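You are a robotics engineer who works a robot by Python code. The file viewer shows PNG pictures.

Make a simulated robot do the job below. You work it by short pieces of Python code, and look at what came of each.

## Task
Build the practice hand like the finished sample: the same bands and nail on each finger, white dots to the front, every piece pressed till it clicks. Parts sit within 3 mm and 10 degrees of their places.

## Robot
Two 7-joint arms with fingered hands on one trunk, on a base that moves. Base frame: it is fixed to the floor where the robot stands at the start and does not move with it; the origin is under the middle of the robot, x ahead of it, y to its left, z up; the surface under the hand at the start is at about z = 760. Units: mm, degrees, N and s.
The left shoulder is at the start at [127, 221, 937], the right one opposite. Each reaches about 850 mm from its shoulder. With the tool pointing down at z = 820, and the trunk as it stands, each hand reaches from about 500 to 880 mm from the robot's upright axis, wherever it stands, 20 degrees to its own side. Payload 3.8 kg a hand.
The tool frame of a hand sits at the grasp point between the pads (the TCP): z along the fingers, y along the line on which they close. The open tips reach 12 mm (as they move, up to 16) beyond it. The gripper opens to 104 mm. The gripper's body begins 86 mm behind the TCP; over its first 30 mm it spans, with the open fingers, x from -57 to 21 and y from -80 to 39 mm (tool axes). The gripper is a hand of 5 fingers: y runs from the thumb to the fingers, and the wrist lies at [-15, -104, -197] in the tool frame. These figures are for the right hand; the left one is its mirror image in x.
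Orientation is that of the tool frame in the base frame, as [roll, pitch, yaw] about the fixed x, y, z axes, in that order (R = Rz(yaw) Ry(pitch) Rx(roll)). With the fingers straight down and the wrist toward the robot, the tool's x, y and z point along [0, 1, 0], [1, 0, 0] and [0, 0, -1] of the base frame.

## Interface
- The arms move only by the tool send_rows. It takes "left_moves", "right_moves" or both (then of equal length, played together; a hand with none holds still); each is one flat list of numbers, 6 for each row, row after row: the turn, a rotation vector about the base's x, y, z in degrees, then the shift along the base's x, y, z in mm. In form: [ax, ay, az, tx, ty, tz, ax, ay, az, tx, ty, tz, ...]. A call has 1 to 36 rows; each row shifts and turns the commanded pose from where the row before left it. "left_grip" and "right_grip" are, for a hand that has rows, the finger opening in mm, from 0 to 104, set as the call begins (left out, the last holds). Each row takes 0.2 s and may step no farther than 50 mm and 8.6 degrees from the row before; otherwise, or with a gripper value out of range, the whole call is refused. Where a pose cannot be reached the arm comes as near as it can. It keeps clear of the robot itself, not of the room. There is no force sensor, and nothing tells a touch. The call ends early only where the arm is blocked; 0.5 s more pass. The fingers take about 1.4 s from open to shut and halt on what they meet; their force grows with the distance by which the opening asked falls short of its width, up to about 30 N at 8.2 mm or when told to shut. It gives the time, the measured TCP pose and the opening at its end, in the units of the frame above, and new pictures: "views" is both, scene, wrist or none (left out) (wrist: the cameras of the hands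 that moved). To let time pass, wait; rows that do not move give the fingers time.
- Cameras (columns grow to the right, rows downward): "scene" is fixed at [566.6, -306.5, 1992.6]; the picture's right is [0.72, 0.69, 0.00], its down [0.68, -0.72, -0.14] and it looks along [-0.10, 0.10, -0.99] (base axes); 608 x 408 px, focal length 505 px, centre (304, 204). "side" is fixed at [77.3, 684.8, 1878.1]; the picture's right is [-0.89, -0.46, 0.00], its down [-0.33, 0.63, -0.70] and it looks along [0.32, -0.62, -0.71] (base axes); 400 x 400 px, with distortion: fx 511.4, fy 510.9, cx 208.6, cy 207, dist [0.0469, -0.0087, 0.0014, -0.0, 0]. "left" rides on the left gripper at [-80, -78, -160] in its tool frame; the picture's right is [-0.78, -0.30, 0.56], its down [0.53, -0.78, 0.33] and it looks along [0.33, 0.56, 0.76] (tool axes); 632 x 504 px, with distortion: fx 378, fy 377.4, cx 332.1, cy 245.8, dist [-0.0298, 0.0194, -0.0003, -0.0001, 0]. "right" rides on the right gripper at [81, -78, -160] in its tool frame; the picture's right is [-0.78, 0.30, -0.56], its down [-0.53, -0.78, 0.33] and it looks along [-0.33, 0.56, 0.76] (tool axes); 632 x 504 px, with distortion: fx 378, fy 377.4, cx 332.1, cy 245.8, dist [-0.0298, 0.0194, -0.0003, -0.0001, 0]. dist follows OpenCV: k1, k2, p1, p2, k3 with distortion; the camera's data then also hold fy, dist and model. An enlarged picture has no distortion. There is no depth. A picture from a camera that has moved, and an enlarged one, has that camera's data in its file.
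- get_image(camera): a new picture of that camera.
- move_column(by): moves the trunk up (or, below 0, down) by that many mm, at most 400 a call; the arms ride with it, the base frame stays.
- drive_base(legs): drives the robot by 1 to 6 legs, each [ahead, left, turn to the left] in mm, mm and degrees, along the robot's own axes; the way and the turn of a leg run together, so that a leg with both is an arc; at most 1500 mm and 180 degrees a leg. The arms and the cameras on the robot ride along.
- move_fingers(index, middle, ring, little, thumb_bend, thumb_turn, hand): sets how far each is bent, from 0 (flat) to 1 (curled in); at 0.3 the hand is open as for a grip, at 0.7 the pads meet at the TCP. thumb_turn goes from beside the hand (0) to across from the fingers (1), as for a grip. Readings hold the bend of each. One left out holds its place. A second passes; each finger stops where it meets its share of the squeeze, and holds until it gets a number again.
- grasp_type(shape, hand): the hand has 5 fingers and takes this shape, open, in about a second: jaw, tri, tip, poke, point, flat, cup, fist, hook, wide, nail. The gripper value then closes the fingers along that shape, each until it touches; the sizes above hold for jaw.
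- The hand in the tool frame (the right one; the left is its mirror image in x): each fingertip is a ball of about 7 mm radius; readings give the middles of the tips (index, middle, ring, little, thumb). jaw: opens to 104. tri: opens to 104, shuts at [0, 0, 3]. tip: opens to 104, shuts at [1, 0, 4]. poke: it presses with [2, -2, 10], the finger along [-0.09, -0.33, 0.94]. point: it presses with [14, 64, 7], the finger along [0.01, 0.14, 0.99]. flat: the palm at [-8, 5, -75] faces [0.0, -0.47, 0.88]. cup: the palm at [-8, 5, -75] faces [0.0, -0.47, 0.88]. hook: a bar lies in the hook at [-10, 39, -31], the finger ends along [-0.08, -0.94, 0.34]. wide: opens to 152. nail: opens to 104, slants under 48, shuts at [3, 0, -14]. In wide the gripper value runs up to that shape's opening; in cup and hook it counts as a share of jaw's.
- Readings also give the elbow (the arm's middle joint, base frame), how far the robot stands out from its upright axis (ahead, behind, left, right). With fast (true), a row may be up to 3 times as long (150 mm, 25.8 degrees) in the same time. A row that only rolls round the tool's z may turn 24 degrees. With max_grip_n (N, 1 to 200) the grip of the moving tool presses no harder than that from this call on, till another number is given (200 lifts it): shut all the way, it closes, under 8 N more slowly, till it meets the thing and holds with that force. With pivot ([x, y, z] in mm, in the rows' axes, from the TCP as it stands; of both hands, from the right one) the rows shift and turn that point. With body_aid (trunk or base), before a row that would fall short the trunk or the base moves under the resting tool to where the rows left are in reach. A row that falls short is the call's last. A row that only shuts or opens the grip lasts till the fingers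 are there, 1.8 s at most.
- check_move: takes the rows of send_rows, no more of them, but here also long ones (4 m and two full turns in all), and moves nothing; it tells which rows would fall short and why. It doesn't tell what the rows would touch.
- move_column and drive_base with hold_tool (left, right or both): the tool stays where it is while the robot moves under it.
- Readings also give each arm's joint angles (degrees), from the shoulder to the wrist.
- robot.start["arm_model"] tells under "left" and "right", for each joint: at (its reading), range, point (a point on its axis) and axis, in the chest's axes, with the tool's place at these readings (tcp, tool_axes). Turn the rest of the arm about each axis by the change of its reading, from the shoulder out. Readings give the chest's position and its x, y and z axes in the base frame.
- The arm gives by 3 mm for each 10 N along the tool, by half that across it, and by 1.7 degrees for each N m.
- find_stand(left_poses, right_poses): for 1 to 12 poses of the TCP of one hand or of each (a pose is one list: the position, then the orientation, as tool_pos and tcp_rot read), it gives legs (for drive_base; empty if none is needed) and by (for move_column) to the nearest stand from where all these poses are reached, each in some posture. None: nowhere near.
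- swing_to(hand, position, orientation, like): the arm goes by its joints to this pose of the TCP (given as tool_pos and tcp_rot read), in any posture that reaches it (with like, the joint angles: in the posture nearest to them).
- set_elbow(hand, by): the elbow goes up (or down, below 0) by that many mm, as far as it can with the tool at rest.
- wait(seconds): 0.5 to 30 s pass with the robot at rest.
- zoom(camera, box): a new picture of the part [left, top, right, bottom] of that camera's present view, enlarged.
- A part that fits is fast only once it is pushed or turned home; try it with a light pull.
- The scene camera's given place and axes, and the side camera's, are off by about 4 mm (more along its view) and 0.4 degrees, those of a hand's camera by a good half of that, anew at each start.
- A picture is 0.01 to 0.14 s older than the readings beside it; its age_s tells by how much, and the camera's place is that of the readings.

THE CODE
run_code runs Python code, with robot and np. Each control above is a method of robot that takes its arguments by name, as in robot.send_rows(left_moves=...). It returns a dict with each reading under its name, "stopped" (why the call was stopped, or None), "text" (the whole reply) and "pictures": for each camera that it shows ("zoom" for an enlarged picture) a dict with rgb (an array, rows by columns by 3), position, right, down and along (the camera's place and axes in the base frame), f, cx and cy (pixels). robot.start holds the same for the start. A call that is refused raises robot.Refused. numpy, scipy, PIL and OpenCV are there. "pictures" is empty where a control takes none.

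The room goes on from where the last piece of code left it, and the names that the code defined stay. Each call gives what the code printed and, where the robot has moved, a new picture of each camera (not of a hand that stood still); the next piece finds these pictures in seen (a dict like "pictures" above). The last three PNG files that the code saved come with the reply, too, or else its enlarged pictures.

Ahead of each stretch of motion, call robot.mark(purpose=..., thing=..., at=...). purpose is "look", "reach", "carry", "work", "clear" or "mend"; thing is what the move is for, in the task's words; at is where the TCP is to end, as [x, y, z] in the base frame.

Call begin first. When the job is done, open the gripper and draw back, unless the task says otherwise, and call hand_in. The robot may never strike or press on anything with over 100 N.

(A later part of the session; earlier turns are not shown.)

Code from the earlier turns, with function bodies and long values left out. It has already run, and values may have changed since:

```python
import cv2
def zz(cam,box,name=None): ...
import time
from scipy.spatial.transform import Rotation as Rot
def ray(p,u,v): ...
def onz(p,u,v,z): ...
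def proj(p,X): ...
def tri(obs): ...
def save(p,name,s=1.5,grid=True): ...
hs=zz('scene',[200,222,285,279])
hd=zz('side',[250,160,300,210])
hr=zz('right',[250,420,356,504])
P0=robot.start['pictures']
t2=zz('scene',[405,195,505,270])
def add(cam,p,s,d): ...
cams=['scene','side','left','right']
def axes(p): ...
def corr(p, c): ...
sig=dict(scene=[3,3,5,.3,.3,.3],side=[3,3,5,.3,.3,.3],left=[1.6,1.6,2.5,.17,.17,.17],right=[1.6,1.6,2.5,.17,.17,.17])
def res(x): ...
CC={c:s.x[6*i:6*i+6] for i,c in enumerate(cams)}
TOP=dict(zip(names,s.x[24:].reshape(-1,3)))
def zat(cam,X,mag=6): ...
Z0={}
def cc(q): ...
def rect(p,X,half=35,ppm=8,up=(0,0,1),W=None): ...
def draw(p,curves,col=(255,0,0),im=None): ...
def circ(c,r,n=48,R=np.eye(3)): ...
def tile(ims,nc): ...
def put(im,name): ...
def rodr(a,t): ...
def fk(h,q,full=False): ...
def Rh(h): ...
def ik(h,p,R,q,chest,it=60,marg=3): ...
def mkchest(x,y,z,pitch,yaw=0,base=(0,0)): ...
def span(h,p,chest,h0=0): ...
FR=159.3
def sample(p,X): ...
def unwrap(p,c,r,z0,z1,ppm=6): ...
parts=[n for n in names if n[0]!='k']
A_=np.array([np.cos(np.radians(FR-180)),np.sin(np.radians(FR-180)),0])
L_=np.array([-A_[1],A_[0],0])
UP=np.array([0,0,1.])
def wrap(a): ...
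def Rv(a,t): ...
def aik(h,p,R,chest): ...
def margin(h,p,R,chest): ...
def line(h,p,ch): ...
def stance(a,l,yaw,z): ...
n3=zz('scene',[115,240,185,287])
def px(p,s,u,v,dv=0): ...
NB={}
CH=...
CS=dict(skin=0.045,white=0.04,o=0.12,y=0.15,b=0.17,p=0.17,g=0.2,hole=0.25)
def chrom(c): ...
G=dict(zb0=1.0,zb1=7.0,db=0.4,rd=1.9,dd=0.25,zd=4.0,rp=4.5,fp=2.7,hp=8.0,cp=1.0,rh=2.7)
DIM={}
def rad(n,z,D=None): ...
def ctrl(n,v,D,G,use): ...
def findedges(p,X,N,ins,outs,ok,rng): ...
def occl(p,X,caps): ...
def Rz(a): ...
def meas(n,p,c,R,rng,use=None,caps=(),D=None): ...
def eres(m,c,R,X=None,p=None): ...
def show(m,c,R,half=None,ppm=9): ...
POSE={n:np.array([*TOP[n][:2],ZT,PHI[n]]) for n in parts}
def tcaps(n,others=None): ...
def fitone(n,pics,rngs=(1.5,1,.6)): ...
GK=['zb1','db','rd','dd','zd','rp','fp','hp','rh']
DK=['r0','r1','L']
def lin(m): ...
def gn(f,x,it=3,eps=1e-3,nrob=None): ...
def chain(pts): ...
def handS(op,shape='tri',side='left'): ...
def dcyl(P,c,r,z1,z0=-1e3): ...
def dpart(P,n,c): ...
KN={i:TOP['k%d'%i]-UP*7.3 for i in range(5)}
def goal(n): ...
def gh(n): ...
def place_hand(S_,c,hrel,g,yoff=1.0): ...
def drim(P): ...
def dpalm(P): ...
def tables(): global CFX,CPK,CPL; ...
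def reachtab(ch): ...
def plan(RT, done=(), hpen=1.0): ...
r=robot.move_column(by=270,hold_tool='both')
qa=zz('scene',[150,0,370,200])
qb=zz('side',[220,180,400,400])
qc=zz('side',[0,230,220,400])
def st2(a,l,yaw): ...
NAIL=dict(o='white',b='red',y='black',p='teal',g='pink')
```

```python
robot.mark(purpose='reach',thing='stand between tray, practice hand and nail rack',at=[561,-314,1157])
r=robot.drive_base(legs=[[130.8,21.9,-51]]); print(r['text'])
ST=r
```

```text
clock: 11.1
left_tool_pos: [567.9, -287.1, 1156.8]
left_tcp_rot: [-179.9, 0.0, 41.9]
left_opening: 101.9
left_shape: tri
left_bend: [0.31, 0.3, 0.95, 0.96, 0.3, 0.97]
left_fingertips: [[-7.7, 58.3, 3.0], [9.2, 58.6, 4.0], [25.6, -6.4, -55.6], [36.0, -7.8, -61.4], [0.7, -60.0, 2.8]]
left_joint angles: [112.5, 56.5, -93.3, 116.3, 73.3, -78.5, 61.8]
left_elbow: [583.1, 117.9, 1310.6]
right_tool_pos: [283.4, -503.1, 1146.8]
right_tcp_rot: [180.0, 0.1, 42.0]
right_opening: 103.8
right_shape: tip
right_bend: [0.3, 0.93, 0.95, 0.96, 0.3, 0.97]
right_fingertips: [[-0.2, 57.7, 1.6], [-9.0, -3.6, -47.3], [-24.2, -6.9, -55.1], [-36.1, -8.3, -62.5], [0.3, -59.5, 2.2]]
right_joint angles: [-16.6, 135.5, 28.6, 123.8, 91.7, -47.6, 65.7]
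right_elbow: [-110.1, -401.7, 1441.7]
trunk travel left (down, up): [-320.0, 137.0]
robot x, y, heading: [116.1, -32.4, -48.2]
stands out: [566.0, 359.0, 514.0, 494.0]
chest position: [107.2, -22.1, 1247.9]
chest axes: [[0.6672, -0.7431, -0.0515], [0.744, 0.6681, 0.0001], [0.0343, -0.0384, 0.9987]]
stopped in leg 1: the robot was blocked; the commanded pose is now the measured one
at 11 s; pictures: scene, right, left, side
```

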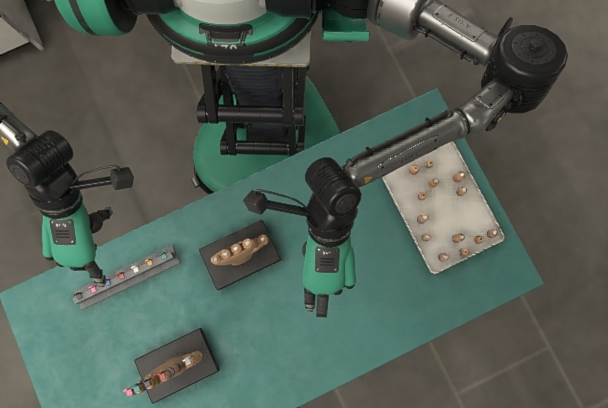

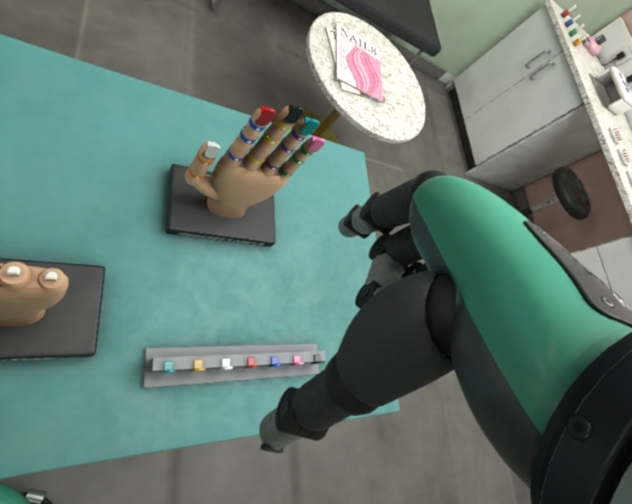

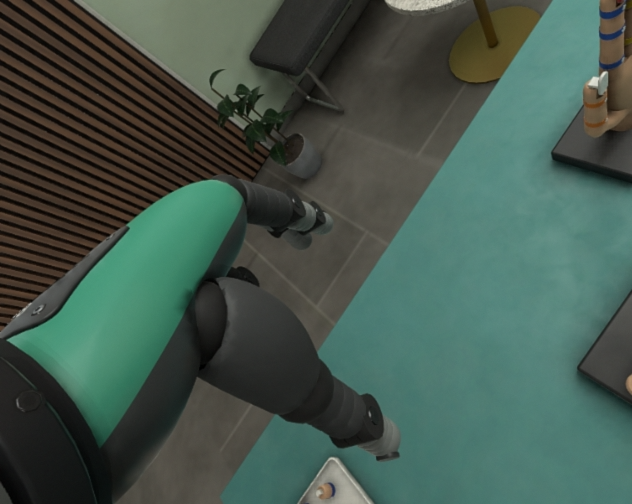

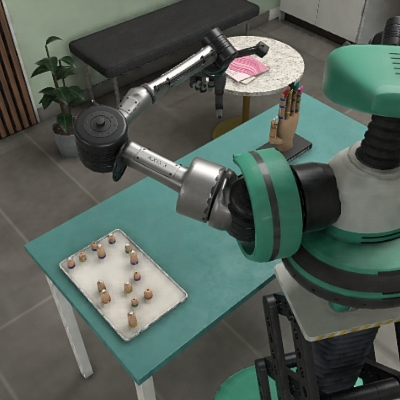

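```python
h2=zz('scene',[200,222,285,279]); h2['cam']='scene'
def shift(a,b):
    a=cv2.cvtColor(a,cv2.COLOR_RGB2GRAY).astype(np.float32); b=cv2.cvtColor(b,cv2.COLOR_RGB2GRAY).astype(np.float32); return np.round(cv2.phaseCorrelate(a,b,cv2.createHanningWindow(a.shape[::-1],cv2.CV_32F))[0],2)
print('hand',shift(hs['rgb'],h2['rgb']))
t2b=zz('scene',[405,195,505,270]); print('tray',shift(t2['rgb'],t2b['rgb']))
n3b=zz('scene',[115,240,185,287]); print('rack',shift(n3['rgb'],n3b['rgb']))
qa=zz('scene',[170,30,400,200]); save(qa,'a.png',1.8)
qb=zz('side',[170,230,400,400]); save(qb,'b.png',2.2)
print(wrap(-48.2-(FR-180)),np.array([116.1,-32.4,0])@A_,np.array([116.1,-32.4,0])@L_)
```

```text
hand [0.51 0.02]
tray [ 0.52 -0.01]
rack [0.52 0.03]
-27.5 120.05763691779552 10.730042763884027
at 11 s; pictures: a.png, b.png
```

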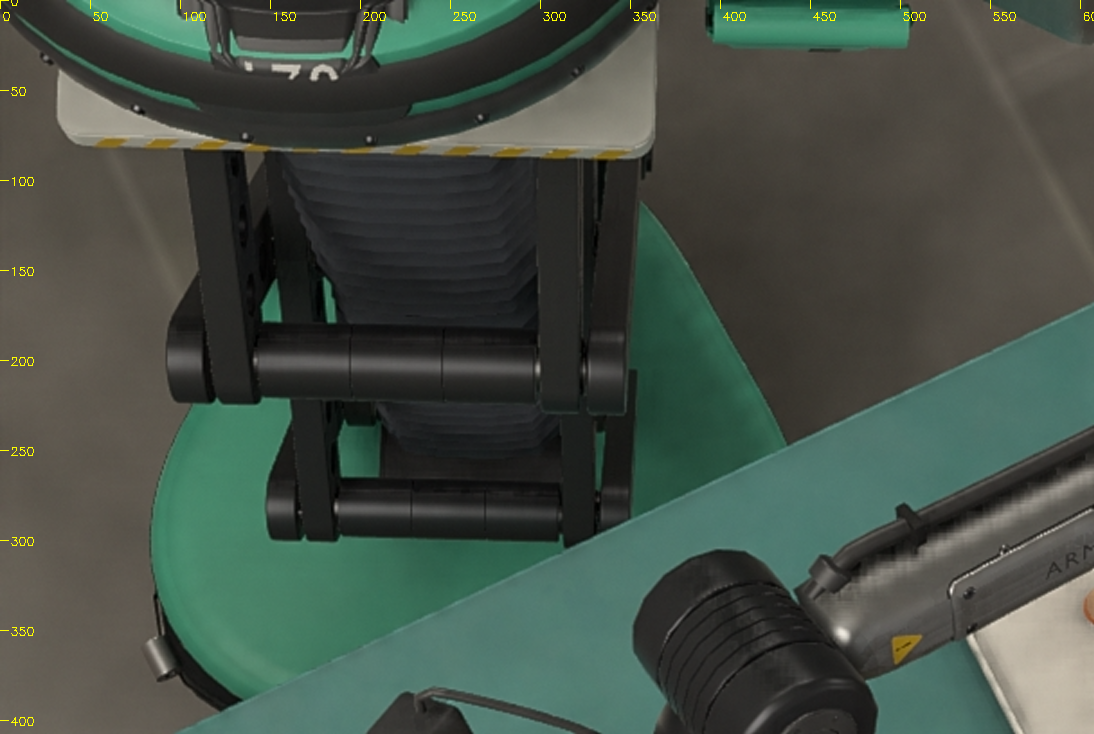

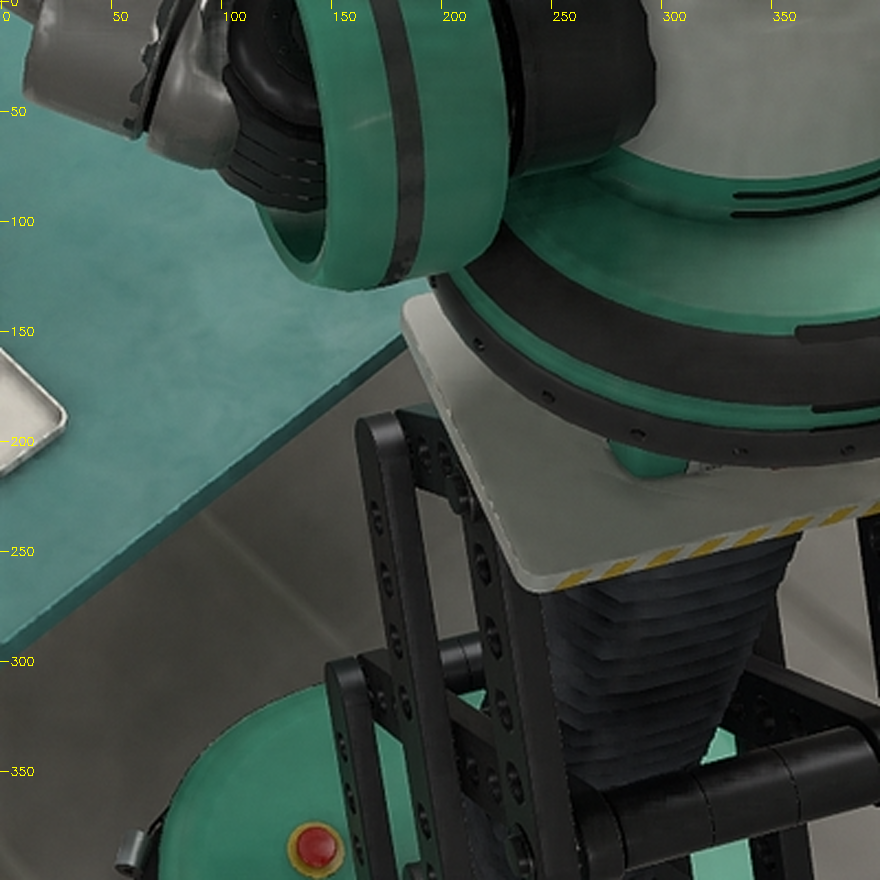

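```python
def getp(cam):
    p=robot.get_image(camera=cam)['pictures'][cam]; p['cam']=cam; return p
def zbox(cam,box): q=zz(cam,box); q['cam']=cam; return q
pr=getp('right')
s1=zbox('right',[180,95,335,220]); save(s1,'a.png',1.8)
rk1=zbox('right',[150,325,255,409]); rk2=zbox('right',[230,320,335,404])
put(cv2.resize(tile([rk1['rgb'][150:400],rk2['rgb'][150:400]],1),None,fx=2,fy=2,interpolation=cv2.INTER_CUBIC),'b.png')
k34=zbox('right',[0,235,105,319]); 
im=draw(cc(k34),[circ(TOP['k3'],4),circ(TOP['k4'],4),circ(KN[3],10),circ(KN[4],10)])
bm=zat('left',TOP['bM']-UP*12); im2=draw(cc(bm),[circ(TOP['bM'],4),circ(POSE['bM'][:3]+UP,10)])
put(tile([im,im2],2),'c.png')
```

```text
at 11 s; pictures: a.png, b.png, c.png
```

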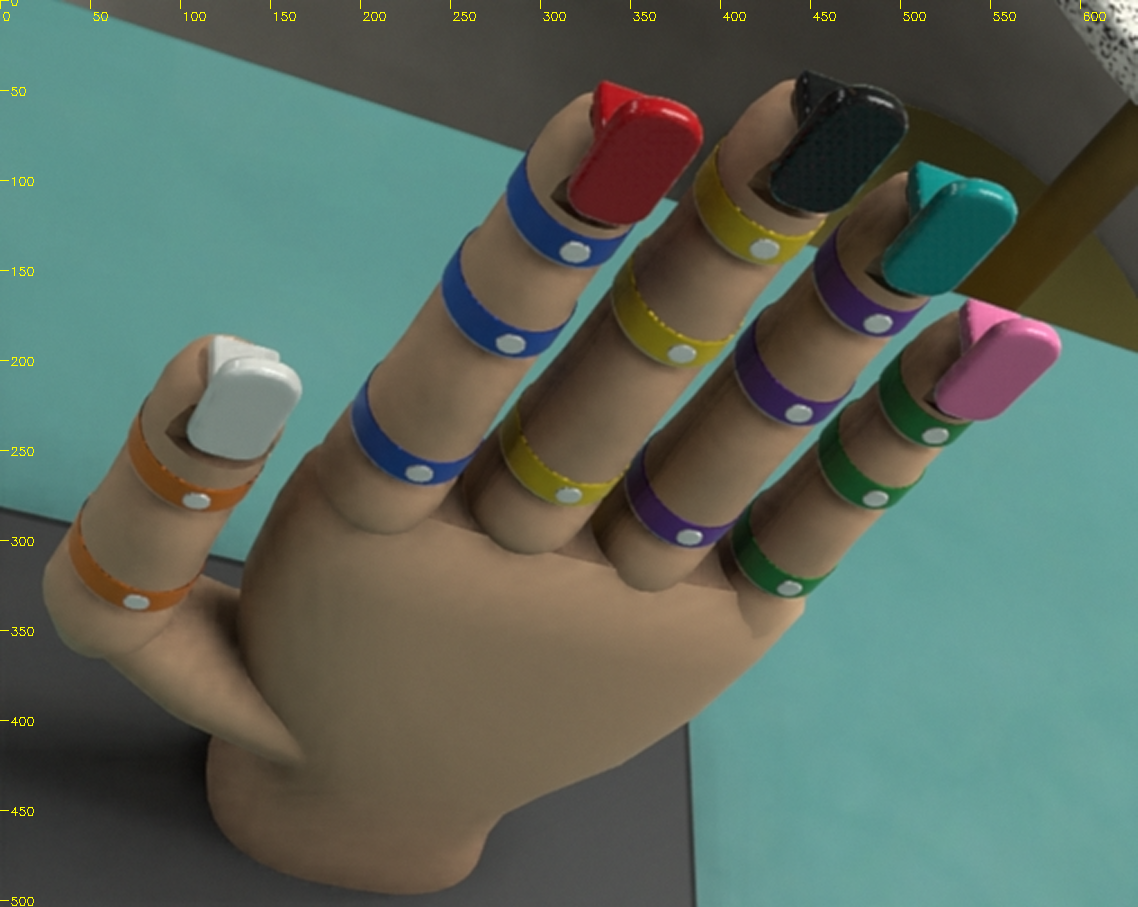

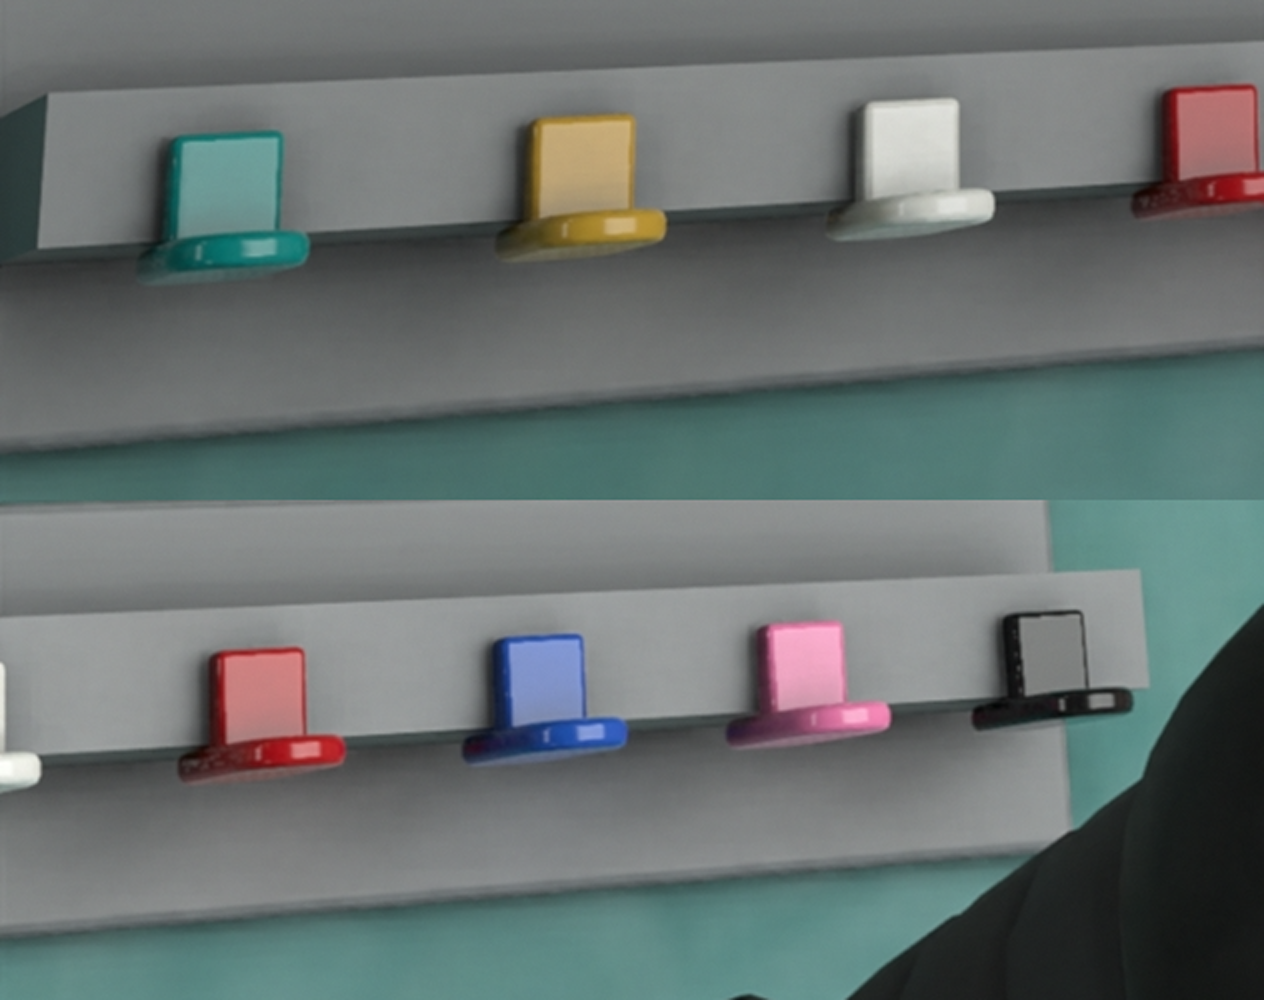

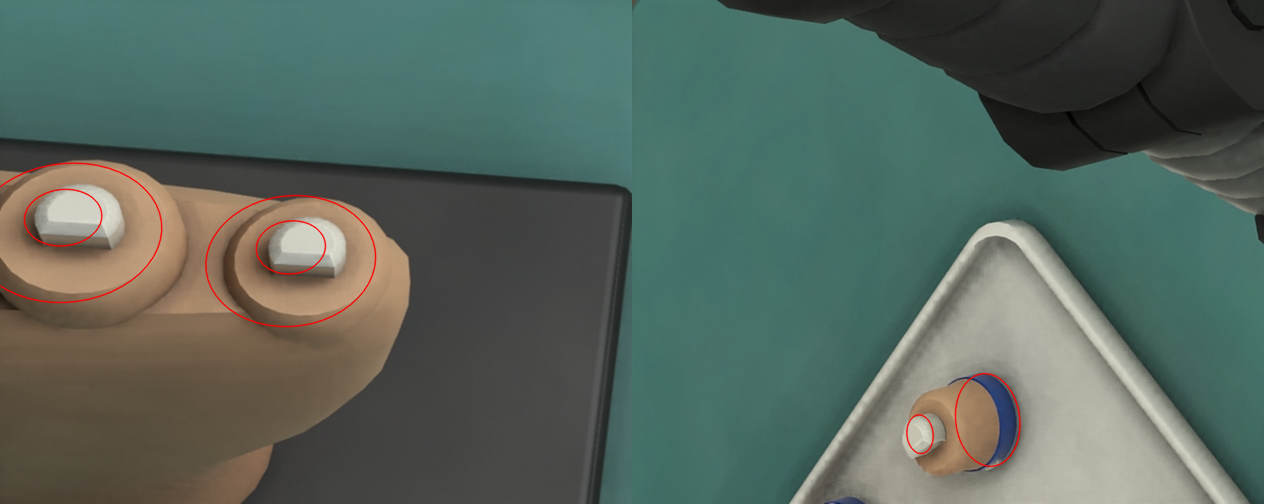

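```python
def chest(r): 
    U,_,Vt=np.linalg.svd(np.array(r['chest axes']).T); return np.array(r['chest position']),U@Vt
CHS=chest(ST)
def pose(r,h): return np.array(r[h+'_tool_pos']),Rot.from_euler('xyz',r[h+'_tcp_rot'],degrees=True).as_matrix()
MOUNT={}
for h in('left','right'):
    p,R=pose(robot.start,h); MOUNT[h]=(R.T@(P0[h]['position']-p),R.T@axes(P0[h]))
print(MOUNT)
def vcam(h,p,R):
    q={k:v for k,v in P0[h].items() if k!='rgb'}; q['position']=p+R@MOUNT[h][0]; q['right'],q['down'],q['along']=(R@MOUNT[h][1]).T; return corr(q,CC[h])
def T(a,l,z): return a*A_+l*L_+z*UP
def tab(p): return np.array([p@A_,p@L_,p[2]])
keys=np.array([KN[0]+[0,0,-5],KN[0]+UP*80,KN[1]+UP*105,KN[2]+UP*115,KN[4]+UP*95,KN[4]-UP*8])
cands=[]
for az in(25,32,40):
  for dist in(270,310):
    for zc in(1000,1030):
      for hd_ in range(-10,70,10):
        for tl in range(0,65,10):
          for rl in(-20,-10,0,10,20):
            R=Rh(hd_+FR-180)@Rot.from_euler('xy',[-tl,rl],degrees=True).as_matrix()
            c=T(516-dist*np.cos(np.radians(az)),-192-dist*np.sin(np.radians(az)),zc); p=c-R@MOUNT['right'][0]
            uv=proj(vcam('right',p,R),keys)
            if uv[:,0].min()<25 or uv[:,1].min()<20 or uv[:,1].max()>400: continue
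            if ((uv[:,0]>290)&(uv[:,1]>165)).any() or uv[:,0].max()>500: continue
            Sx=handS(24,'tip','right'); Pw=Sx[:,:3]@R.T+p
            cl=min(np.hypot(*(Pw[:,:2]-KN[i][:2]).T).min() for i in range(5))
            ang=np.degrees(Rot.from_matrix(R@Rh(FR-180).T).magnitude())
            cands.append((ang,az,dist,zc,hd_,tl,rl,cl,Pw[:,2].min(),p,R))
cands.sort(key=lambda c:c[0]); n=0
for c in cands:
    if c[7]<150: continue
    m=margin('right',c[9],c[10],CHS).max()
    if m>15: print(np.round(c[:9]),tab(c[9]),round(m)); n+=1
    if n>22: break
```

```text
{'left': (array([ -80.8,  -78.8, -159.6]), array([[-0.78,  0.53,  0.33],
       [-0.3 , -0.78,  0.55],
       [ 0.56,  0.33,  0.76]])), 'right': (array([  80.76,  -77.48, -159.28]), array([[-0.78, -0.53, -0.33],
       [ 0.3 , -0.78,  0.56],
       [-0.56,  0.33,  0.76]]))}
at 11 s; pictures: none, as the robot has not moved
```

```python
print(len(cands)); n=0
for c in cands:
    if c[7]<115: continue
    m=margin('right',c[9],c[10],CHS).max()
    print(np.round(c[:9]),tab(c[9]),round(m)); n+=1
    if n>30: break
print([ (k,chest(ST)[0]) for k in 'c'])
```

```text
157
[  44.   25.  310. 1000.   20.   40.   10.  121.  900.] [ 409.94 -330.65  914.86] 30
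[  44.   25.  310. 1030.   20.   40.   10.  121.  930.] [ 409.94 -330.65  944.86] 26
[  44.   32.  310. 1030.   20.   40.   10.  136.  930.] [ 428.   -363.91  944.86] 33
[  44.   25.  310. 1030.   10.   40.   20.  139.  920.] [ 403.21 -345.34  934.52] 25
[  45.   25.  310. 1030.   20.   40.    0.  127.  943.] [ 414.65 -343.58  957.79] 23
[  45.   25.  310. 1030.   30.   30.  -10.  120.  934.] [ 410.5  -333.44  946.33] 22
[  46.   25.  310. 1000.   20.   40.   20.  117.  890.] [ 404.53 -315.8   904.52] 32
[  46.   25.  310. 1030.   20.   40.   20.  117.  920.] [ 404.53 -315.8   934.52] 27
[  46.   32.  310. 1030.   20.   40.   20.  127.  920.] [ 422.59 -349.06  934.52] 35
[  46.   40.  310. 1030.   20.   40.   20.  146.  920.] [ 448.02 -384.05  934.52] 44
[  47.   25.  310. 1030.   20.   40.  -10.  131.  958.] [ 418.52 -354.21  972.91] 21
[  48.   40.  310. 1030.   30.   40.   10.  127.  930.] [ 452.09 -368.41  944.86] 44
[  49.   40.  310. 1030.   30.   40.   20.  118.  920.] [ 444.19 -354.73  934.52] 46
[  50.   40.  310. 1030.   30.   40.    0.  134.  943.] [ 458.97 -380.34  957.79] 42
[  50.   25.  310. 1030.   30.   30.  -20.  123.  952.] [ 417.03 -344.75  964.41] 19
[  51.   25.  310. 1030.   20.   40.  -20.  135.  975.] [ 421.43 -362.21  989.77] 18
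[  53.   32.  310. 1000.   30.   40.  -10.  119.  928.] [ 439.21 -355.14  942.91] 34
[  53.   32.  310. 1030.   30.   40.  -10.  119.  958.] [ 439.21 -355.14  972.91] 30
[  53.   25.  310. 1000.   20.   50.   10.  116.  927.] [ 421.15 -331.96  943.6 ] 31
[  53.   25.  310. 1030.   20.   50.   10.  116.  957.] [ 421.15 -331.96  973.6 ] 26
[  54.   25.  310. 1000.   20.   50.    0.  119.  940.] [ 424.12 -340.13  956.97] 28
[  54.   25.  310. 1030.   20.   50.    0.  119.  970.] [ 424.12 -340.13  986.97] 24
[  54.   32.  310. 1000.   20.   50.   20.  127.  916.] [ 435.48 -354.99  931.95] 40
[  54.   32.  310. 1030.   20.   50.   20.  127.  946.] [ 435.48 -354.99  961.95] 35
[  56.   40.  310. 1000.   30.   50.   10.  124.  927.] [ 463.35 -367.76  943.6 ] 50
[  56.   40.  310. 1030.   30.   50.   10.  124.  957.] [ 463.35 -367.76  973.6 ] 45
[  56.   40.  310. 1000.   30.   50.   20.  118.  916.] [ 457.91 -358.33  931.95] 51
[  56.   40.  310. 1030.   30.   50.   20.  118.  946.] [ 457.91 -358.33  961.95] 47
[  57.   32.  310. 1000.   30.   40.  -20.  123.  945.] [ 443.46 -362.52  959.77] 31
[  57.   32.  310. 1030.   30.   40.  -20.  123.  975.] [ 443.46 -362.52  989.77] 27
[('c', array([ 107.2,  -22.1, 1247.9]))]
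at 11 s; pictures: none, as the robot has not moved
```

```python
from scipy.spatial.transform import Slerp
from scipy.interpolate import PchipInterpolator
PARK=[c for c in cands if tuple(c[1:7])==(32,310,1030,20,40,10)][0][9:11]
RT=reachtab(CHS); c,PL=plan(RT); print(round(c,1))
for p_ in PL: print('  ',*p_)
CMD={h:pose(ST,h) for h in('left','right')}; LAST=ST
def rel(hrel): return Rh(hrel+FR-180)
def head(R): return float(wrap(np.degrees(np.arctan2(R[1,1],R[0,1]))-(FR-180)))
def torows(path,start):
    p,R=start; out=[]
    for q,S_ in path:
        out+=list(np.degrees(Rot.from_matrix(S_@R.T).as_rotvec()))+list(q-p); p,R=q,S_
    return [float(round(x,4)) for x in out]
def timed(P,Rs,vmax=44,wmax=8.2,v0=10,v1=8,acc=14,N=None):
    """resample a dense path into rows: speed ramps up from v0 and down to v1 (mm a row)"""
    dp=np.linalg.norm(np.diff(P,axis=0),axis=1); rs=Rot.from_matrix(Rs); dw=np.degrees((rs[1:]*rs[:-1].inv()).magnitude())
    ds=np.maximum(np.maximum(dp,dw*vmax/wmax),1e-6); s=np.r_[0,np.cumsum(ds)]; sm=(s[1:]+s[:-1])/2
    v=np.minimum(vmax,np.minimum(np.sqrt(v0**2+2*acc*sm),np.sqrt(v1**2+2*acc*0.7*(s[-1]-sm))))
    t=np.r_[0,np.cumsum(ds/v)]; n=N or max(1,int(np.ceil(t[-1]))); tt=np.linspace(0,t[-1],n+1)[1:]; tt[-1]=t[-1]
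    sl=Slerp(t,rs)(np.clip(tt,0,t[-1])).as_matrix()
    return [(np.array([np.interp(x,t,P[:,k]) for k in range(3)]),R) for x,R in zip(tt,sl)]
def smooth(x): x=np.clip(x,0,1); return x*x*(3-2*x)
def arc(start,end,up0,up1,ztop,turn=None,bow=None,r0=35):
    """straight up by up0, over at ztop, straight down by up1, corners rounded; the turn runs over the middle part"""
    (p0,Ra),(p1,Rb)=start,end; a=p0+UP*up0; b=p1+UP*up1; zt=max(ztop,a[2],b[2]); n=120; t=np.linspace(0,1,n)[:,None]
    c1=np.r_[a[:2],max(zt+(zt-a[2])*0.1,a[2]+(r0 if up0 else 0))]; c2=np.r_[b[:2],max(zt+(zt-b[2])*0.1,b[2]+(r0 if up1 else 0))]
    if not up0: c1=a+(c2-a)/3
    mid=(1-t)**3*a+3*(1-t)**2*t*c1+3*(1-t)*t*t*c2+t**3*b
    if bow is not None: mid=mid+np.array(bow)*(np.sin(np.pi*t)**2)
    s=np.r_[0,np.cumsum(np.linalg.norm(np.diff(mid,axis=0),axis=1))]; u=s/s[-1]; u=0.5*u+0.5*smooth(u)
    if turn is None: Rm=Slerp([0,1],Rot.from_matrix([Ra,Rb]))(np.clip(u,0,1)).as_matrix()
    else:
        rest=Rot.from_matrix(Rb@(Rz(turn)@Ra).T).as_rotvec(); Rm=np.array([Rot.from_rotvec(rest*x).as_matrix()@Rz(turn*x)@Ra for x in u])
    P=[mid];Rr=[Rm]
    if up0: P.insert(0,np.linspace(p0,a,20)[:-1]); Rr.insert(0,np.repeat(Ra[None],19,0))
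    if up1: P.append(np.linspace(b,p1,20)[1:]); Rr.append(np.repeat(Rb[None],19,0))
    return np.concatenate(P),np.concatenate(Rr)
def pickpose(n,hk,g=None):
    _,p,R=place_hand(np.zeros((1,4)),POSE[n],hk,g or gh(n)); return p,R
pk=pickpose('gP',-102); hov=(pk[0]+UP*40,pk[1])
pl_=timed(*arc(CMD['left'],hov,0,30,1000,turn=-102-head(CMD['left'][1]))); 
pr_=timed(*arc(CMD['right'],PARK,0,0,0),N=len(pl_))
print(len(pl_)); print(robot.check_move(left_moves=torows(pl_,CMD['left']),right_moves=torows(pr_,CMD['right']))['text'])
```

```text
83.7
   gP -10 -102 17.8 99.0 13.8 24
   oP -5 -14 39.8 76.4 7.0 28
   oT 0 -140 11.3 82.4 8.6 28
   bP -25 -41 9.7 18.1 14.1 25
   gM 10 -5 9.0 30.7 6.9 23
   pP -10 60 11.3 6.1 22.0 26
   bM -70 -87 12.7 15.0 6.9 25
   yP -175 -19 23.7 6.7 18.8 20
   yM -35 138 9.2 6.4 61.6 27
   gT -45 43 57.4 7.2 36.4 17
   pM -165 60 1.6 4.2 0.6 24
   yT -80 -85 7.3 5.1 5.5 11
   bT 25 101 99.0 6.7 0.6 18
   pT -30 -133 99.0 5.5 27.9 32
17
every row is in reach
left fingertips at the last pose, as now bent (base frame): [[655.0, 65.0, 829.0], [668.0, 55.0, 828.0], [718.0, 101.0, 886.0], [727.0, 96.0, 892.0], [725.0, 160.0, 829.0]]
right fingertips at the last pose, as now bent (base frame): [[316.0, -498.0, 980.0], [237.0, -505.0, 976.0], [229.0, -522.0, 978.0], [224.0, -533.0, 980.0], [226.0, -484.0, 906.0]]
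at 11 s; pictures: scene, side
```

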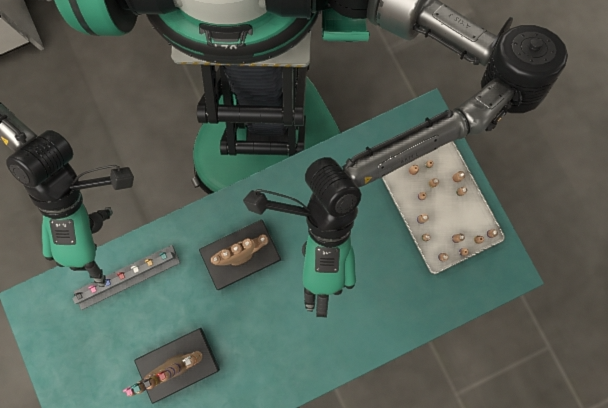

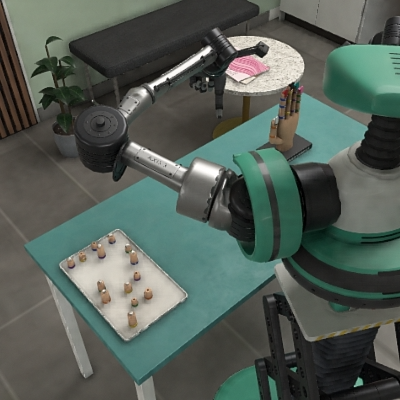

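```python
LOG=[]
def send(paths,grip={},**kw):
    global LAST
    a={h+'_moves':torows(p,CMD[h]) for h,p in paths.items()}; a.update({h+'_grip':float(g) for h,g in grip.items()})
    r=robot.send_rows(**a,**kw); LAST=r
    for h,p in paths.items(): CMD[h]=p[-1]
    if r['stopped']: print('STOPPED:',r['stopped'],'\n',r['text'][-400:])
    for h in paths: state(h)
    return r
def state(h):
    r=LAST; p,R=pose(r,h); e=p-CMD[h][0]; w=np.degrees(Rot.from_matrix(R@CMD[h][1].T).as_rotvec())
    print(h,'t',r['clock'],'tab',tab(p),'head %.1f'%head(R),'err',tab(e),'rot',tab(w),'open',r[h+'_opening'],'q',np.round(r[h+'_joint angles']),'chest z',r['chest position'][2])
    LOG.append((h,r['clock'],CMD[h],(p,R)))
robot.mark(purpose='reach',thing='green base piece',at=[float(x) for x in hov[0]])
r=send(dict(left=pl_,right=pr_),dict(left=28,right=24)); print(r['left_fingertips'],r['right_fingertips'])
```

```text
left t 15.5 tab [610.48 348.06 830.7 ] head -102.0 err [-0.49  1.84 -0.19] rot [-0.22 -0.06 -0.  ] open 27.8 q [ 101.   93. -137.   77.  143.  -63. -118.] chest z 1249.8
right t 15.5 tab [ 427.14 -363.16  944.9 ] head 11.4 err [-0.86  0.75  0.04] rot [ 0.28  0.1  -0.1 ] open 25.2 q [-68. 108.  26. 111.  62.  32.  22.] chest z 1249.8
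[[-8.5, 20.9, 3.9], [8.8, 20.7, 3.6], [25.6, -6.4, -55.6], [37.6, -8.1, -61.3], [-0.3, -21.1, 2.6]] [[-0.2, 18.7, 3.8], [-9.0, -3.6, -47.3], [-24.2, -6.9, -55.1], [-36.1, -8.3, -62.5], [-0.4, -20.3, 2.5]]
at 16 s; pictures: scene, right, left, side
```

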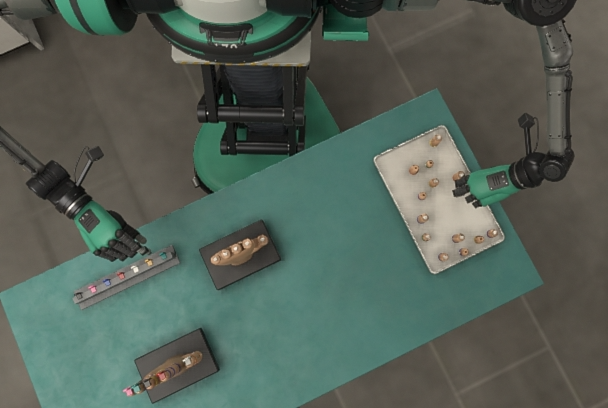

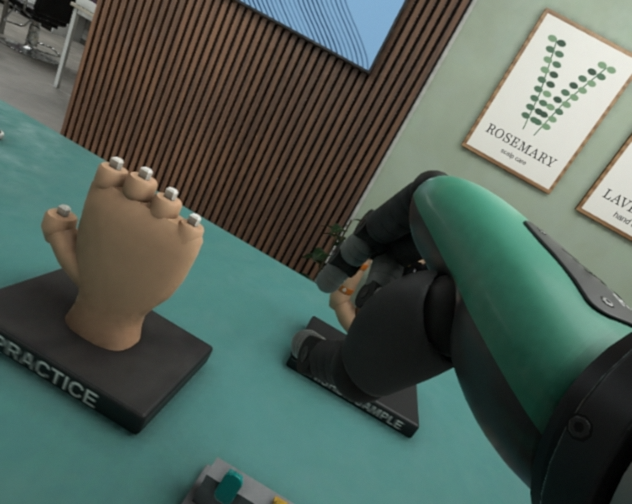

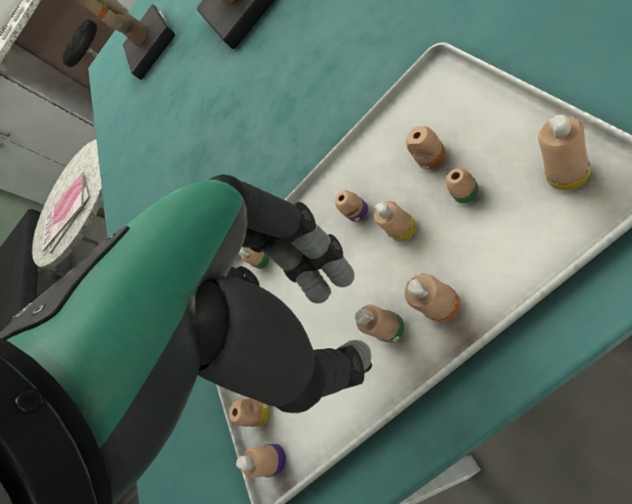

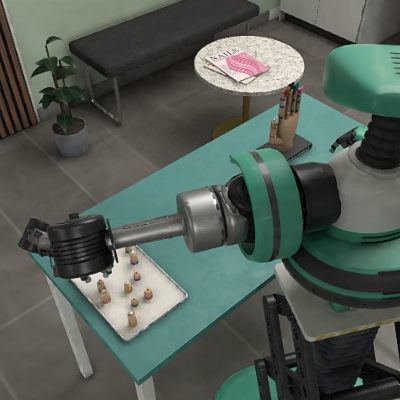

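```python
PAR={};PRI={}
def defp(k,v,sd=None,mean=None):
    if k not in PAR:
        PAR[k]=np.array(v,float)
        if sd is not None: PRI[k]=(np.array(v if mean is None else mean,float),np.array(sd,float)*np.ones(len(v)))
for c in cams: defp(c,CC[c],sig[c],np.zeros(6))
defp('G',[G[k] for k in GK],1)
for n in parts: defp('T'+n,POSE[n],[5,5,5,20]); defp('D'+n,[DIM[n][k] for k in DK],[1,.7,2])
for i in range(5):
    n='k%d'%i; DIM[n]=dict(r0=10,r1=10,L=0.); defp('T'+n,[*KN[i],FR],[5,5,5,10]); defp('D'+n,[10,10,0],1e-3)
def sync():
    for c in cams: CC[c]=PAR[c]
    for k,v in zip(GK,PAR['G']): G[k]=v
    for n in DIM:
        DIM[n]=dict(zip(DK,PAR['D'+n])); POSE[n]=PAR['T'+n]
    for i in range(5): KN[i]=PAR['Tk%d'%i][:3]
def vid(q):
    if q['cam'] in('scene','side'): return None
    k='V'+q['cam']+str(np.round(q['position'],1)); defp(k,np.zeros(6),[.2,.2,.2,.04,.04,.04]); return k
def cv_(q):
    k=vid(q); return corr(q,PAR[q['cam']]+(PAR[k] if k else 0))
FAC={}
def addview(n,q,rng,caps=(),key=None,pk=None):
    """edge factor of part n at pose parameter pk (x,y,z,yaw) in picture q"""
    pk=pk or 'T'+n; x=PAR[pk]; m=lin(meas(n,cv_(q),x[:3],Rz(x[3]),rng,caps=caps)); G0=PAR['G'].copy(); D0=PAR['D'+n].copy(); v=vid(q)
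    qq={k:a for k,a in q.items() if k!='rgb'}
    def f(x,g,d,c,*w): return eres(m,x[:3],Rz(x[3]),m['X']+np.tensordot(g-G0,m['JG'],1)+np.tensordot(d-D0,m['JD'],1),corr(qq,c+(w[0] if w else 0)))
    if (m['W']>0).sum()>8: FAC[key or (pk,q['cam'],v)]=([pk,'G','D'+n,q['cam']]+([v] if v else []),f,True)
    return m
def solve(it=1,free=None,facs=None):
    facs=list((facs if facs is not None else FAC).values())
    for _ in range(it):
        ks=sorted({k for f in facs for k in f[0] if free is None or k in free}); ix={};n=0
        for k in ks: ix[k]=np.arange(n,n+len(PAR[k])); n+=len(PAR[k])
        B=[]
        for names_,f,rob in facs:
            if not any(k in ix for k in names_): continue
            a=[PAR[k] for k in names_]; r=f(*a); J=[];I=[]
            for j,k in enumerate(names_):
                if k in ix:
                    for e in np.eye(len(a[j])): b=list(a); b[j]=a[j]+1e-3*e; J.append((f(*b)-r)/1e-3)
                    I+=list(ix[k])
            B.append((r,np.array(J).T,np.array(I),rob))
        dx=np.zeros(n)
        for _ in range(8):
            H=np.eye(n)*1e-6;g=np.zeros(n)
            for r,J,I,rob in B:
                w=(0.3/(1+(r+J@dx[I])**2/1.0)) if rob else np.ones(len(r)); H[np.ix_(I,I)]+=J.T@(J*w[:,None]); g[I]+=J.T@(w*r)
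            for k in ks:
                if k in PRI: H[ix[k],ix[k]]+=1/PRI[k][1]**2; g[ix[k]]+=(PAR[k]-PRI[k][0])/PRI[k][1]**2
            dx=-np.linalg.solve(H,g)
        for k in ks: PAR[k]=PAR[k]+dx[ix[k]]
    sync(); sd=np.sqrt(np.diag(np.linalg.inv(H))); global SD; SD={k:sd[ix[k]] for k in ks}
    return float(np.median(np.abs(np.concatenate([r+J@dx[I] for r,J,I,rob in B]))))
def zat(cam,X,mag=6,p=None):
    p=p or (getp(cam) if cam in('left','right') else {**P0[cam],'cam':cam})
    H,W=P0[cam]['rgb'].shape[:2]; pc=cv_(p)
    if (np.array(X)-pc['position'])@pc['along']<20: return None
    u,v=proj(pc,X); w,h=W/mag/2,H/mag/2
    if not(3<u<W-3 and 3<v<H-3): return None
    u=np.clip(u,w,W-w);v=np.clip(v,h,H-h)
    return zbox(cam,[float(u-w),float(v-h),float(u+w),float(v+h)])
def hcaps(h,r=None,shape=None):
    r=r or LAST; p,R=pose(r,h); S_=handS(r[h+'_opening'],r[h+'_shape'],h); return [(R@s[:3]+p,s[3]+0.5) for s in S_]
for i in range(5): defp('Tk%d'%i,[*KN[i],FR])
FAC['kyaw']=(['Tk%d'%i for i in range(5)],lambda *k: np.array([(a[3]-k[2][3])/0.1 for a in k]+[wrap(np.degrees(np.arctan2(*(k[0]-k[4])[[1,0]]))+90-k[2][3])/0.3]),False)
FAC['floor']=(['T'+n for n in parts],lambda *k: np.array([(a[2]-k[0][2])/0.05 for a in k]),False)
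VW=[(n,Z0[n,c],tcaps(n)) for n in parts for c in cams if (n,c) in Z0]
for q,c in((hs,'scene'),(hd,'side'),(hr,'right')): q['cam']=c
VW+=[('k%d'%i,q,()) for i in range(5) for q in(hs,hd)]+[('k%d'%i,hr,()) for i in(1,2,3)]+[('k3',k34,()),('k4',k34,()),('bM',bm,())]
pl=getp('left'); pr=getp('right'); NEW=[]
for n in('gP','oP','yM','pT','oT','gT','yP','pM'): NEW.append((n,zat('left',POSE[n][:3]+UP*DIM[n]['L']*.55,p=pl,mag=5.5),tcaps(n)+hcaps('left')))
for i in range(5): NEW.append(('k%d'%i,zat('right',KN[i]+UP*3,p=pr),()))
t=time.time()
for n,q,cp in VW[:-3]: addview(n,q,1.0,cp)
VW+=NEW
for rng in(2.2,1.2,.7):
    ms=[addview(n,q,rng,cp) for n,q,cp in VW[-16:]]; print(solve(),time.time()-t)
for c in cams: print(c,PAR[c],SD[c])
for i in range(5): print(i,tab(KN[i]),PAR['Tk%d'%i][3],SD['Tk%d'%i])
print(G)
ms=[meas(n,cv_(q),POSE[n][:3],Rz(POSE[n][3]),.5,caps=cp) for n,q,cp in NEW]
put(tile([show(m,POSE[m['n']][:3],Rz(POSE[m['n']][3]),28) for m in ms[:8]],4),'a.png'); put(tile([show(m,POSE[m['n']][:3],Rz(POSE[m['n']][3]),12,12) for m in ms[8:]],3),'b.png')
```

```text
0.29129382677084226 3.7586183547973633
0.2870082528790434 4.7222490310668945
0.28636929377659026 5.582840204238892
scene [ 0.75  2.87 -1.    0.3  -0.39  0.12] [1.24 1.03 1.22 0.05 0.06 0.05]
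side [ 2.4   1.33 -1.4   0.07 -0.14 -0.  ] [1.04 1.15 1.1  0.04 0.05 0.04]
left [ 0.2   0.38  1.24  0.11 -0.27 -0.03] [0.58 0.42 0.71 0.05 0.05 0.04]
right [ 1.66  0.71 -1.57 -0.25 -0.12 -0.07] [0.61 0.48 0.72 0.06 0.05 0.05]
0 [ 515.82 -139.28  856.15] 159.22779596672146 [0.37 0.35 0.91 0.32]
1 [ 515.7  -169.94  916.26] 159.22791709793438 [0.38 0.36 0.9  0.32]
2 [ 515.69 -195.02  921.23] 159.22747095457987 [0.39 0.38 0.91 0.31]
3 [ 515.69 -220.06  917.3 ] 159.2259628904775 [0.4  0.38 0.91 0.32]
4 [ 515.71 -245.21  908.1 ] 159.22670576852104 [0.43 0.41 0.93 0.32]
{'zb0': 1.0, 'zb1': np.float64(8.085948612828215), 'db': np.float64(0.4256762962648455), 'rd': np.float64(2.2310872869894514), 'dd': np.float64(0.10233929731679624), 'zd': np.float64(4.465632039585685), 'rp': np.float64(4.452029554577429), 'fp': np.float64(2.8086705091529294), 'hp': np.float64(7.3033578844074905), 'cp': 1.0, 'rh': np.float64(2.6663558551074362)}
at 16 s; pictures: a.png, b.png
```

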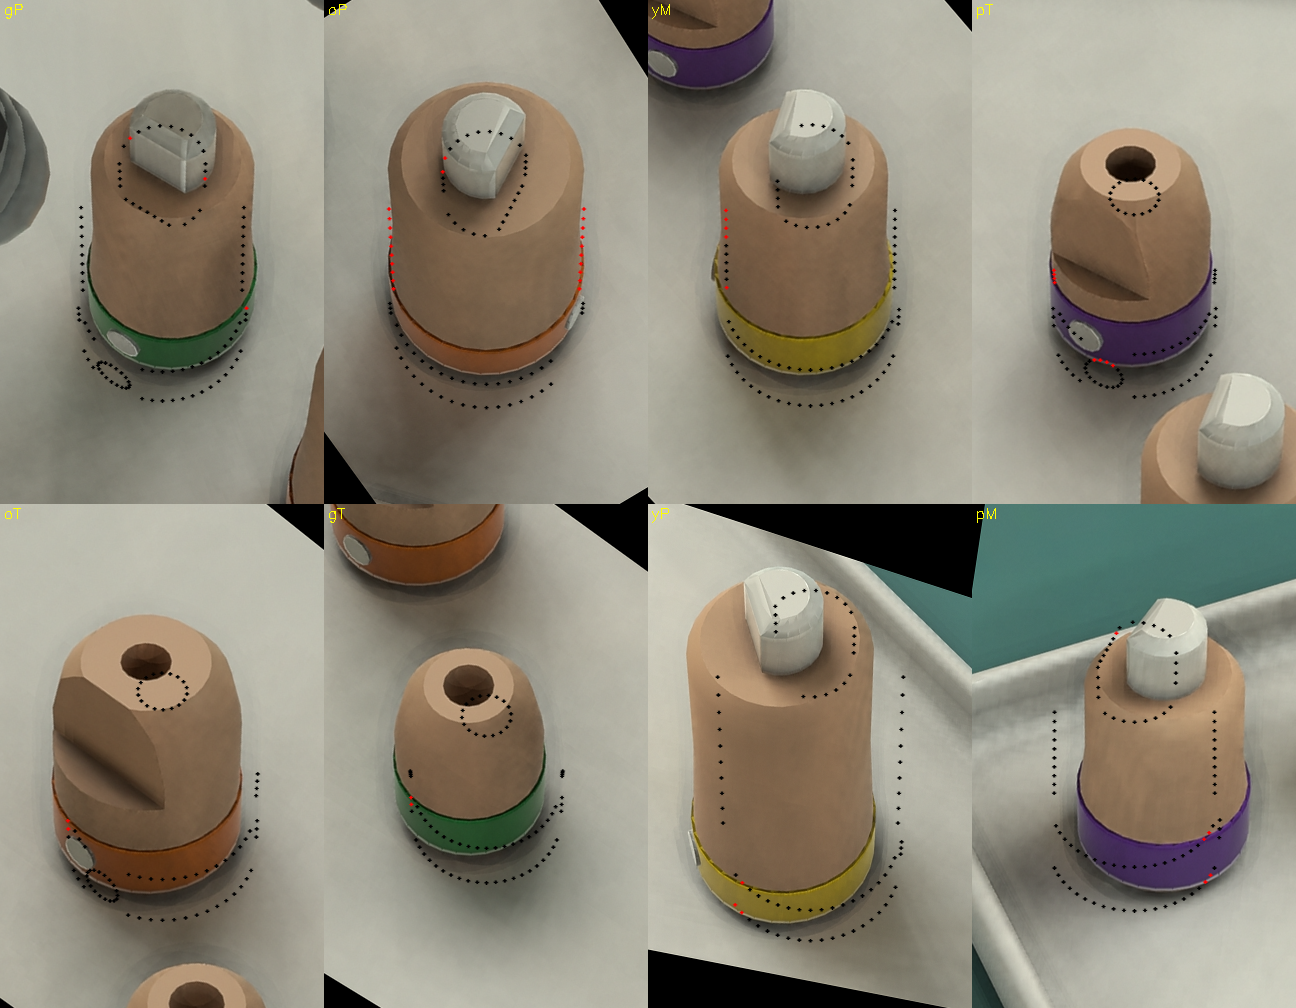

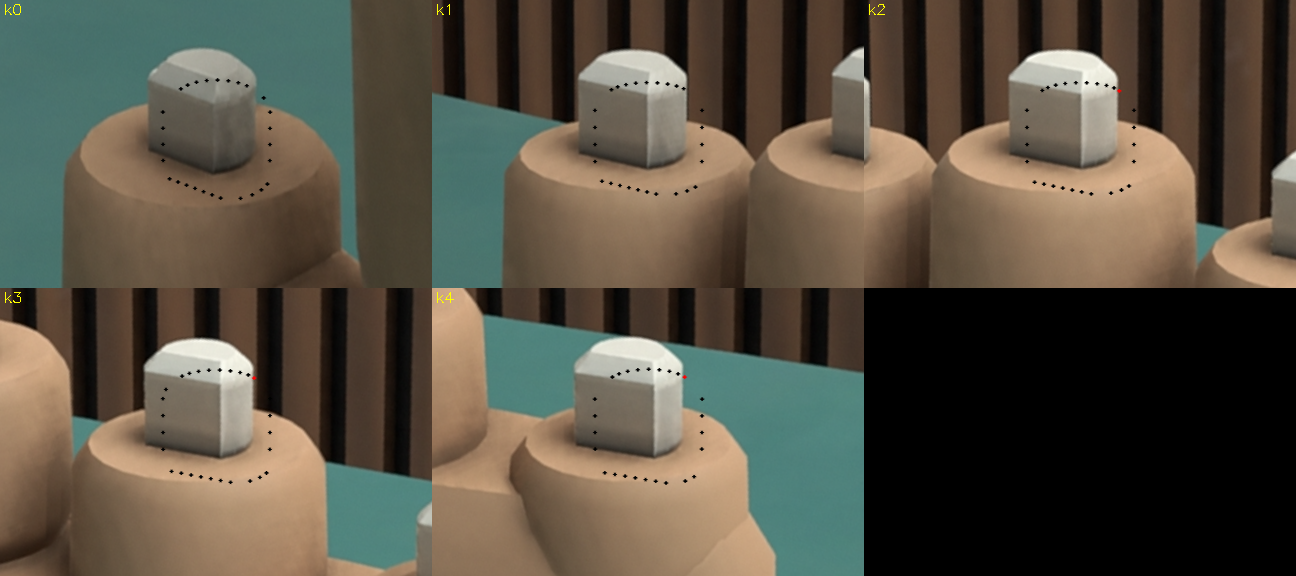

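```python
def coarse(p,X,N,ins,outs,ok,R_):
    uv=proj(p,X); d=proj(p,X+0.2*N)-uv; d/=np.linalg.norm(d,axis=1)[:,None]; ppm=p['f']/np.linalg.norm(X.mean(0)-p['position'])
    im=cv2.GaussianBlur(p['rgb'].astype(np.float32),(0,0),max(1,0.15*ppm)); C=chrom(im); H,W=C.shape[:2]
    PM={k:np.exp(-0.5*((C-CH[k])**2).sum(-1)/CS[k]**2).astype(np.float32) for k in set(ins)|{o for o in outs if o}}
    if 'hole' in PM: PM['hole']=np.clip((260-im.sum(-1))/120,0,1).astype(np.float32)
    g=np.arange(-R_,R_+.01,0.3)*ppm; gx,gy=np.meshgrid(g,g); sc=np.zeros_like(gx)
    for i in np.where(ok)[0]:
        def s(k,o): return cv2.remap(PM[k],(gx+uv[i,0]+o*ppm*d[i,0]).astype(np.float32),(gy+uv[i,1]+o*ppm*d[i,1]).astype(np.float32),cv2.INTER_LINEAR)
        a=s(ins[i],-.5)-s(ins[i],.5)
        if outs[i]: a=(a+s(outs[i],.5)-s(outs[i],-.5))/2
        sc+=a
    k=np.unravel_index(sc.argmax(),sc.shape); return np.array([gx[k],gy[k]])
def meas(n,p,c,R,rng,use=None,caps=(),D=None):
    v=R.T@(np.array(p['position'])-c-R@UP*8); v/=np.linalg.norm(v)
    X,N,i_,o_,tag,ok=ctrl(n,v,D or DIM[n],G,use); Xw=X@R.T+c; ps=p
    if len(caps): ok&=occl(p,Xw,caps)
    if rng>2 and ok.any():
        sh=coarse(p,Xw,N@R.T,i_,o_,ok,rng); ps={**p,'cx':p['cx']+sh[0],'cy':p['cy']+sh[1]}; rng=1.0
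    M,d,W,ppm=findedges(ps,Xw,N@R.T,i_,o_,ok,rng); return dict(n=n,p=p,v=v,X=X,M=M,d=d,W=W,ppm=ppm,tag=tag,ok=ok)
G['cp']=1.4
for q in(Z0['pP','left'],Z0['pP','right']): PRI[vid(q)]=(np.zeros(6),np.array([1.5,1.5,1.5,.2,.2,.2]))
for c in('scene','side'): PRI[c]=(np.zeros(6),np.array([4,4,6,.4,.4,.4]))
for k in PAR:
    if k[0]=='T': PRI[k]=(PRI[k][0],np.array([20,20,20,20.]))
def solve_ls(it=1):
    F={k:(a,f,False) for k,(a,f,r) in FAC.items()}
    return solve(it,facs=F)
for n,q,cp in VW[-16:]: addview(n,q,5.5,cp)
print(solve_ls(1))
for rng in(1.0,.6):
    for n,q,cp in VW: addview(n,q,rng,cp)
    print(solve())
for k in PAR:
    if k in cams or k[0]=='V': print(k,PAR[k],SD.get(k))
for i in range(5): print(i,tab(KN[i]),PAR['Tk%d'%i][3],SD['Tk%d'%i])
print({k:round(float(v),2) for k,v in G.items()}); print(POSE['gP'],SD['TgP'])
ms=[meas(n,cv_(q),POSE[n][:3],Rz(POSE[n][3]),.5,caps=cp) for n,q,cp in NEW]
put(tile([show(m,POSE[m['n']][:3],Rz(POSE[m['n']][3]),28) for m in ms[:8]],4),'a.png'); put(tile([show(m,POSE[m['n']][:3],Rz(POSE[m['n']][3]),12,12) for m in ms[8:]],3),'b.png')
```

```text
0.3659119196207925
0.30753381107974376
0.29100325450051356
scene [-0.93  1.7   2.    0.3  -0.39  0.29] [1.3  0.96 1.72 0.04 0.06 0.06]
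side [0.87 0.79 2.36 0.08 0.01 0.09] [1.33 1.17 1.74 0.04 0.05 0.05]
left [ 1.64 -0.59  0.46  0.11 -0.17  0.05] [0.67 0.65 0.78 0.06 0.06 0.06]
right [ 1.69  2.61 -1.91 -0.28 -0.14 -0.03] [0.97 0.78 0.94 0.1  0.1  0.08]
Vleft[670.5 219.1 990.8] [ 0.02  0.01 -0.02 -0.01 -0.01 -0.  ] [0.2  0.2  0.2  0.04 0.04 0.04]
Vright[ 110.5 -421.2 1029.9] [ 0.11 -0.01  0.03  0.    0.02  0.  ] [0.19 0.2  0.2  0.04 0.04 0.04]
Vleft[ 411.7   84.7 1316.4] [-0.25  0.47 -0.2   0.01 -0.06  0.08] [0.82 0.81 0.62 0.05 0.06 0.05]
Vright[ 382.8 -111.  1305.7] [ 0.27 -0.57  0.19 -0.08  0.07  0.09] [0.56 0.72 0.76 0.1  0.1  0.1 ]
Vright[ 289.6 -391.7 1306.5] [-0.09  0.06 -0.04 -0.02 -0.03 -0.01] [0.2  0.2  0.2  0.04 0.04 0.04]
Vleft[ 454.6 -282.6 1317. ] [ 0.01 -0.03  0.03  0.02  0.    0.  ] [0.2  0.2  0.2  0.04 0.04 0.04]
0 [ 513.66 -139.94  857.7 ] 159.08241050679945 [0.45 0.58 0.81 0.32]
1 [ 513.51 -170.44  917.57] 159.08302941522425 [0.47 0.59 0.83 0.32]
2 [ 513.44 -195.38  922.55] 159.08246919061776 [0.48 0.6  0.83 0.3 ]
3 [ 513.35 -220.29  918.57] 159.08097165036284 [0.49 0.62 0.82 0.32]
4 [ 513.3  -245.28  909.57] 159.08104538429424 [0.51 0.64 0.82 0.32]
{'zb0': 1.0, 'zb1': 8.04, 'db': 0.42, 'rd': 2.22, 'dd': 0.14, 'zd': 4.46, 'rp': 4.44, 'fp': 2.78, 'hp': 7.92, 'cp': 1.4, 'rh': 2.67}
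[691.7  104.3  765.33  67.7 ] [0.49 0.51 0.83 0.58]
at 16 s; pictures: a.png, b.png
```

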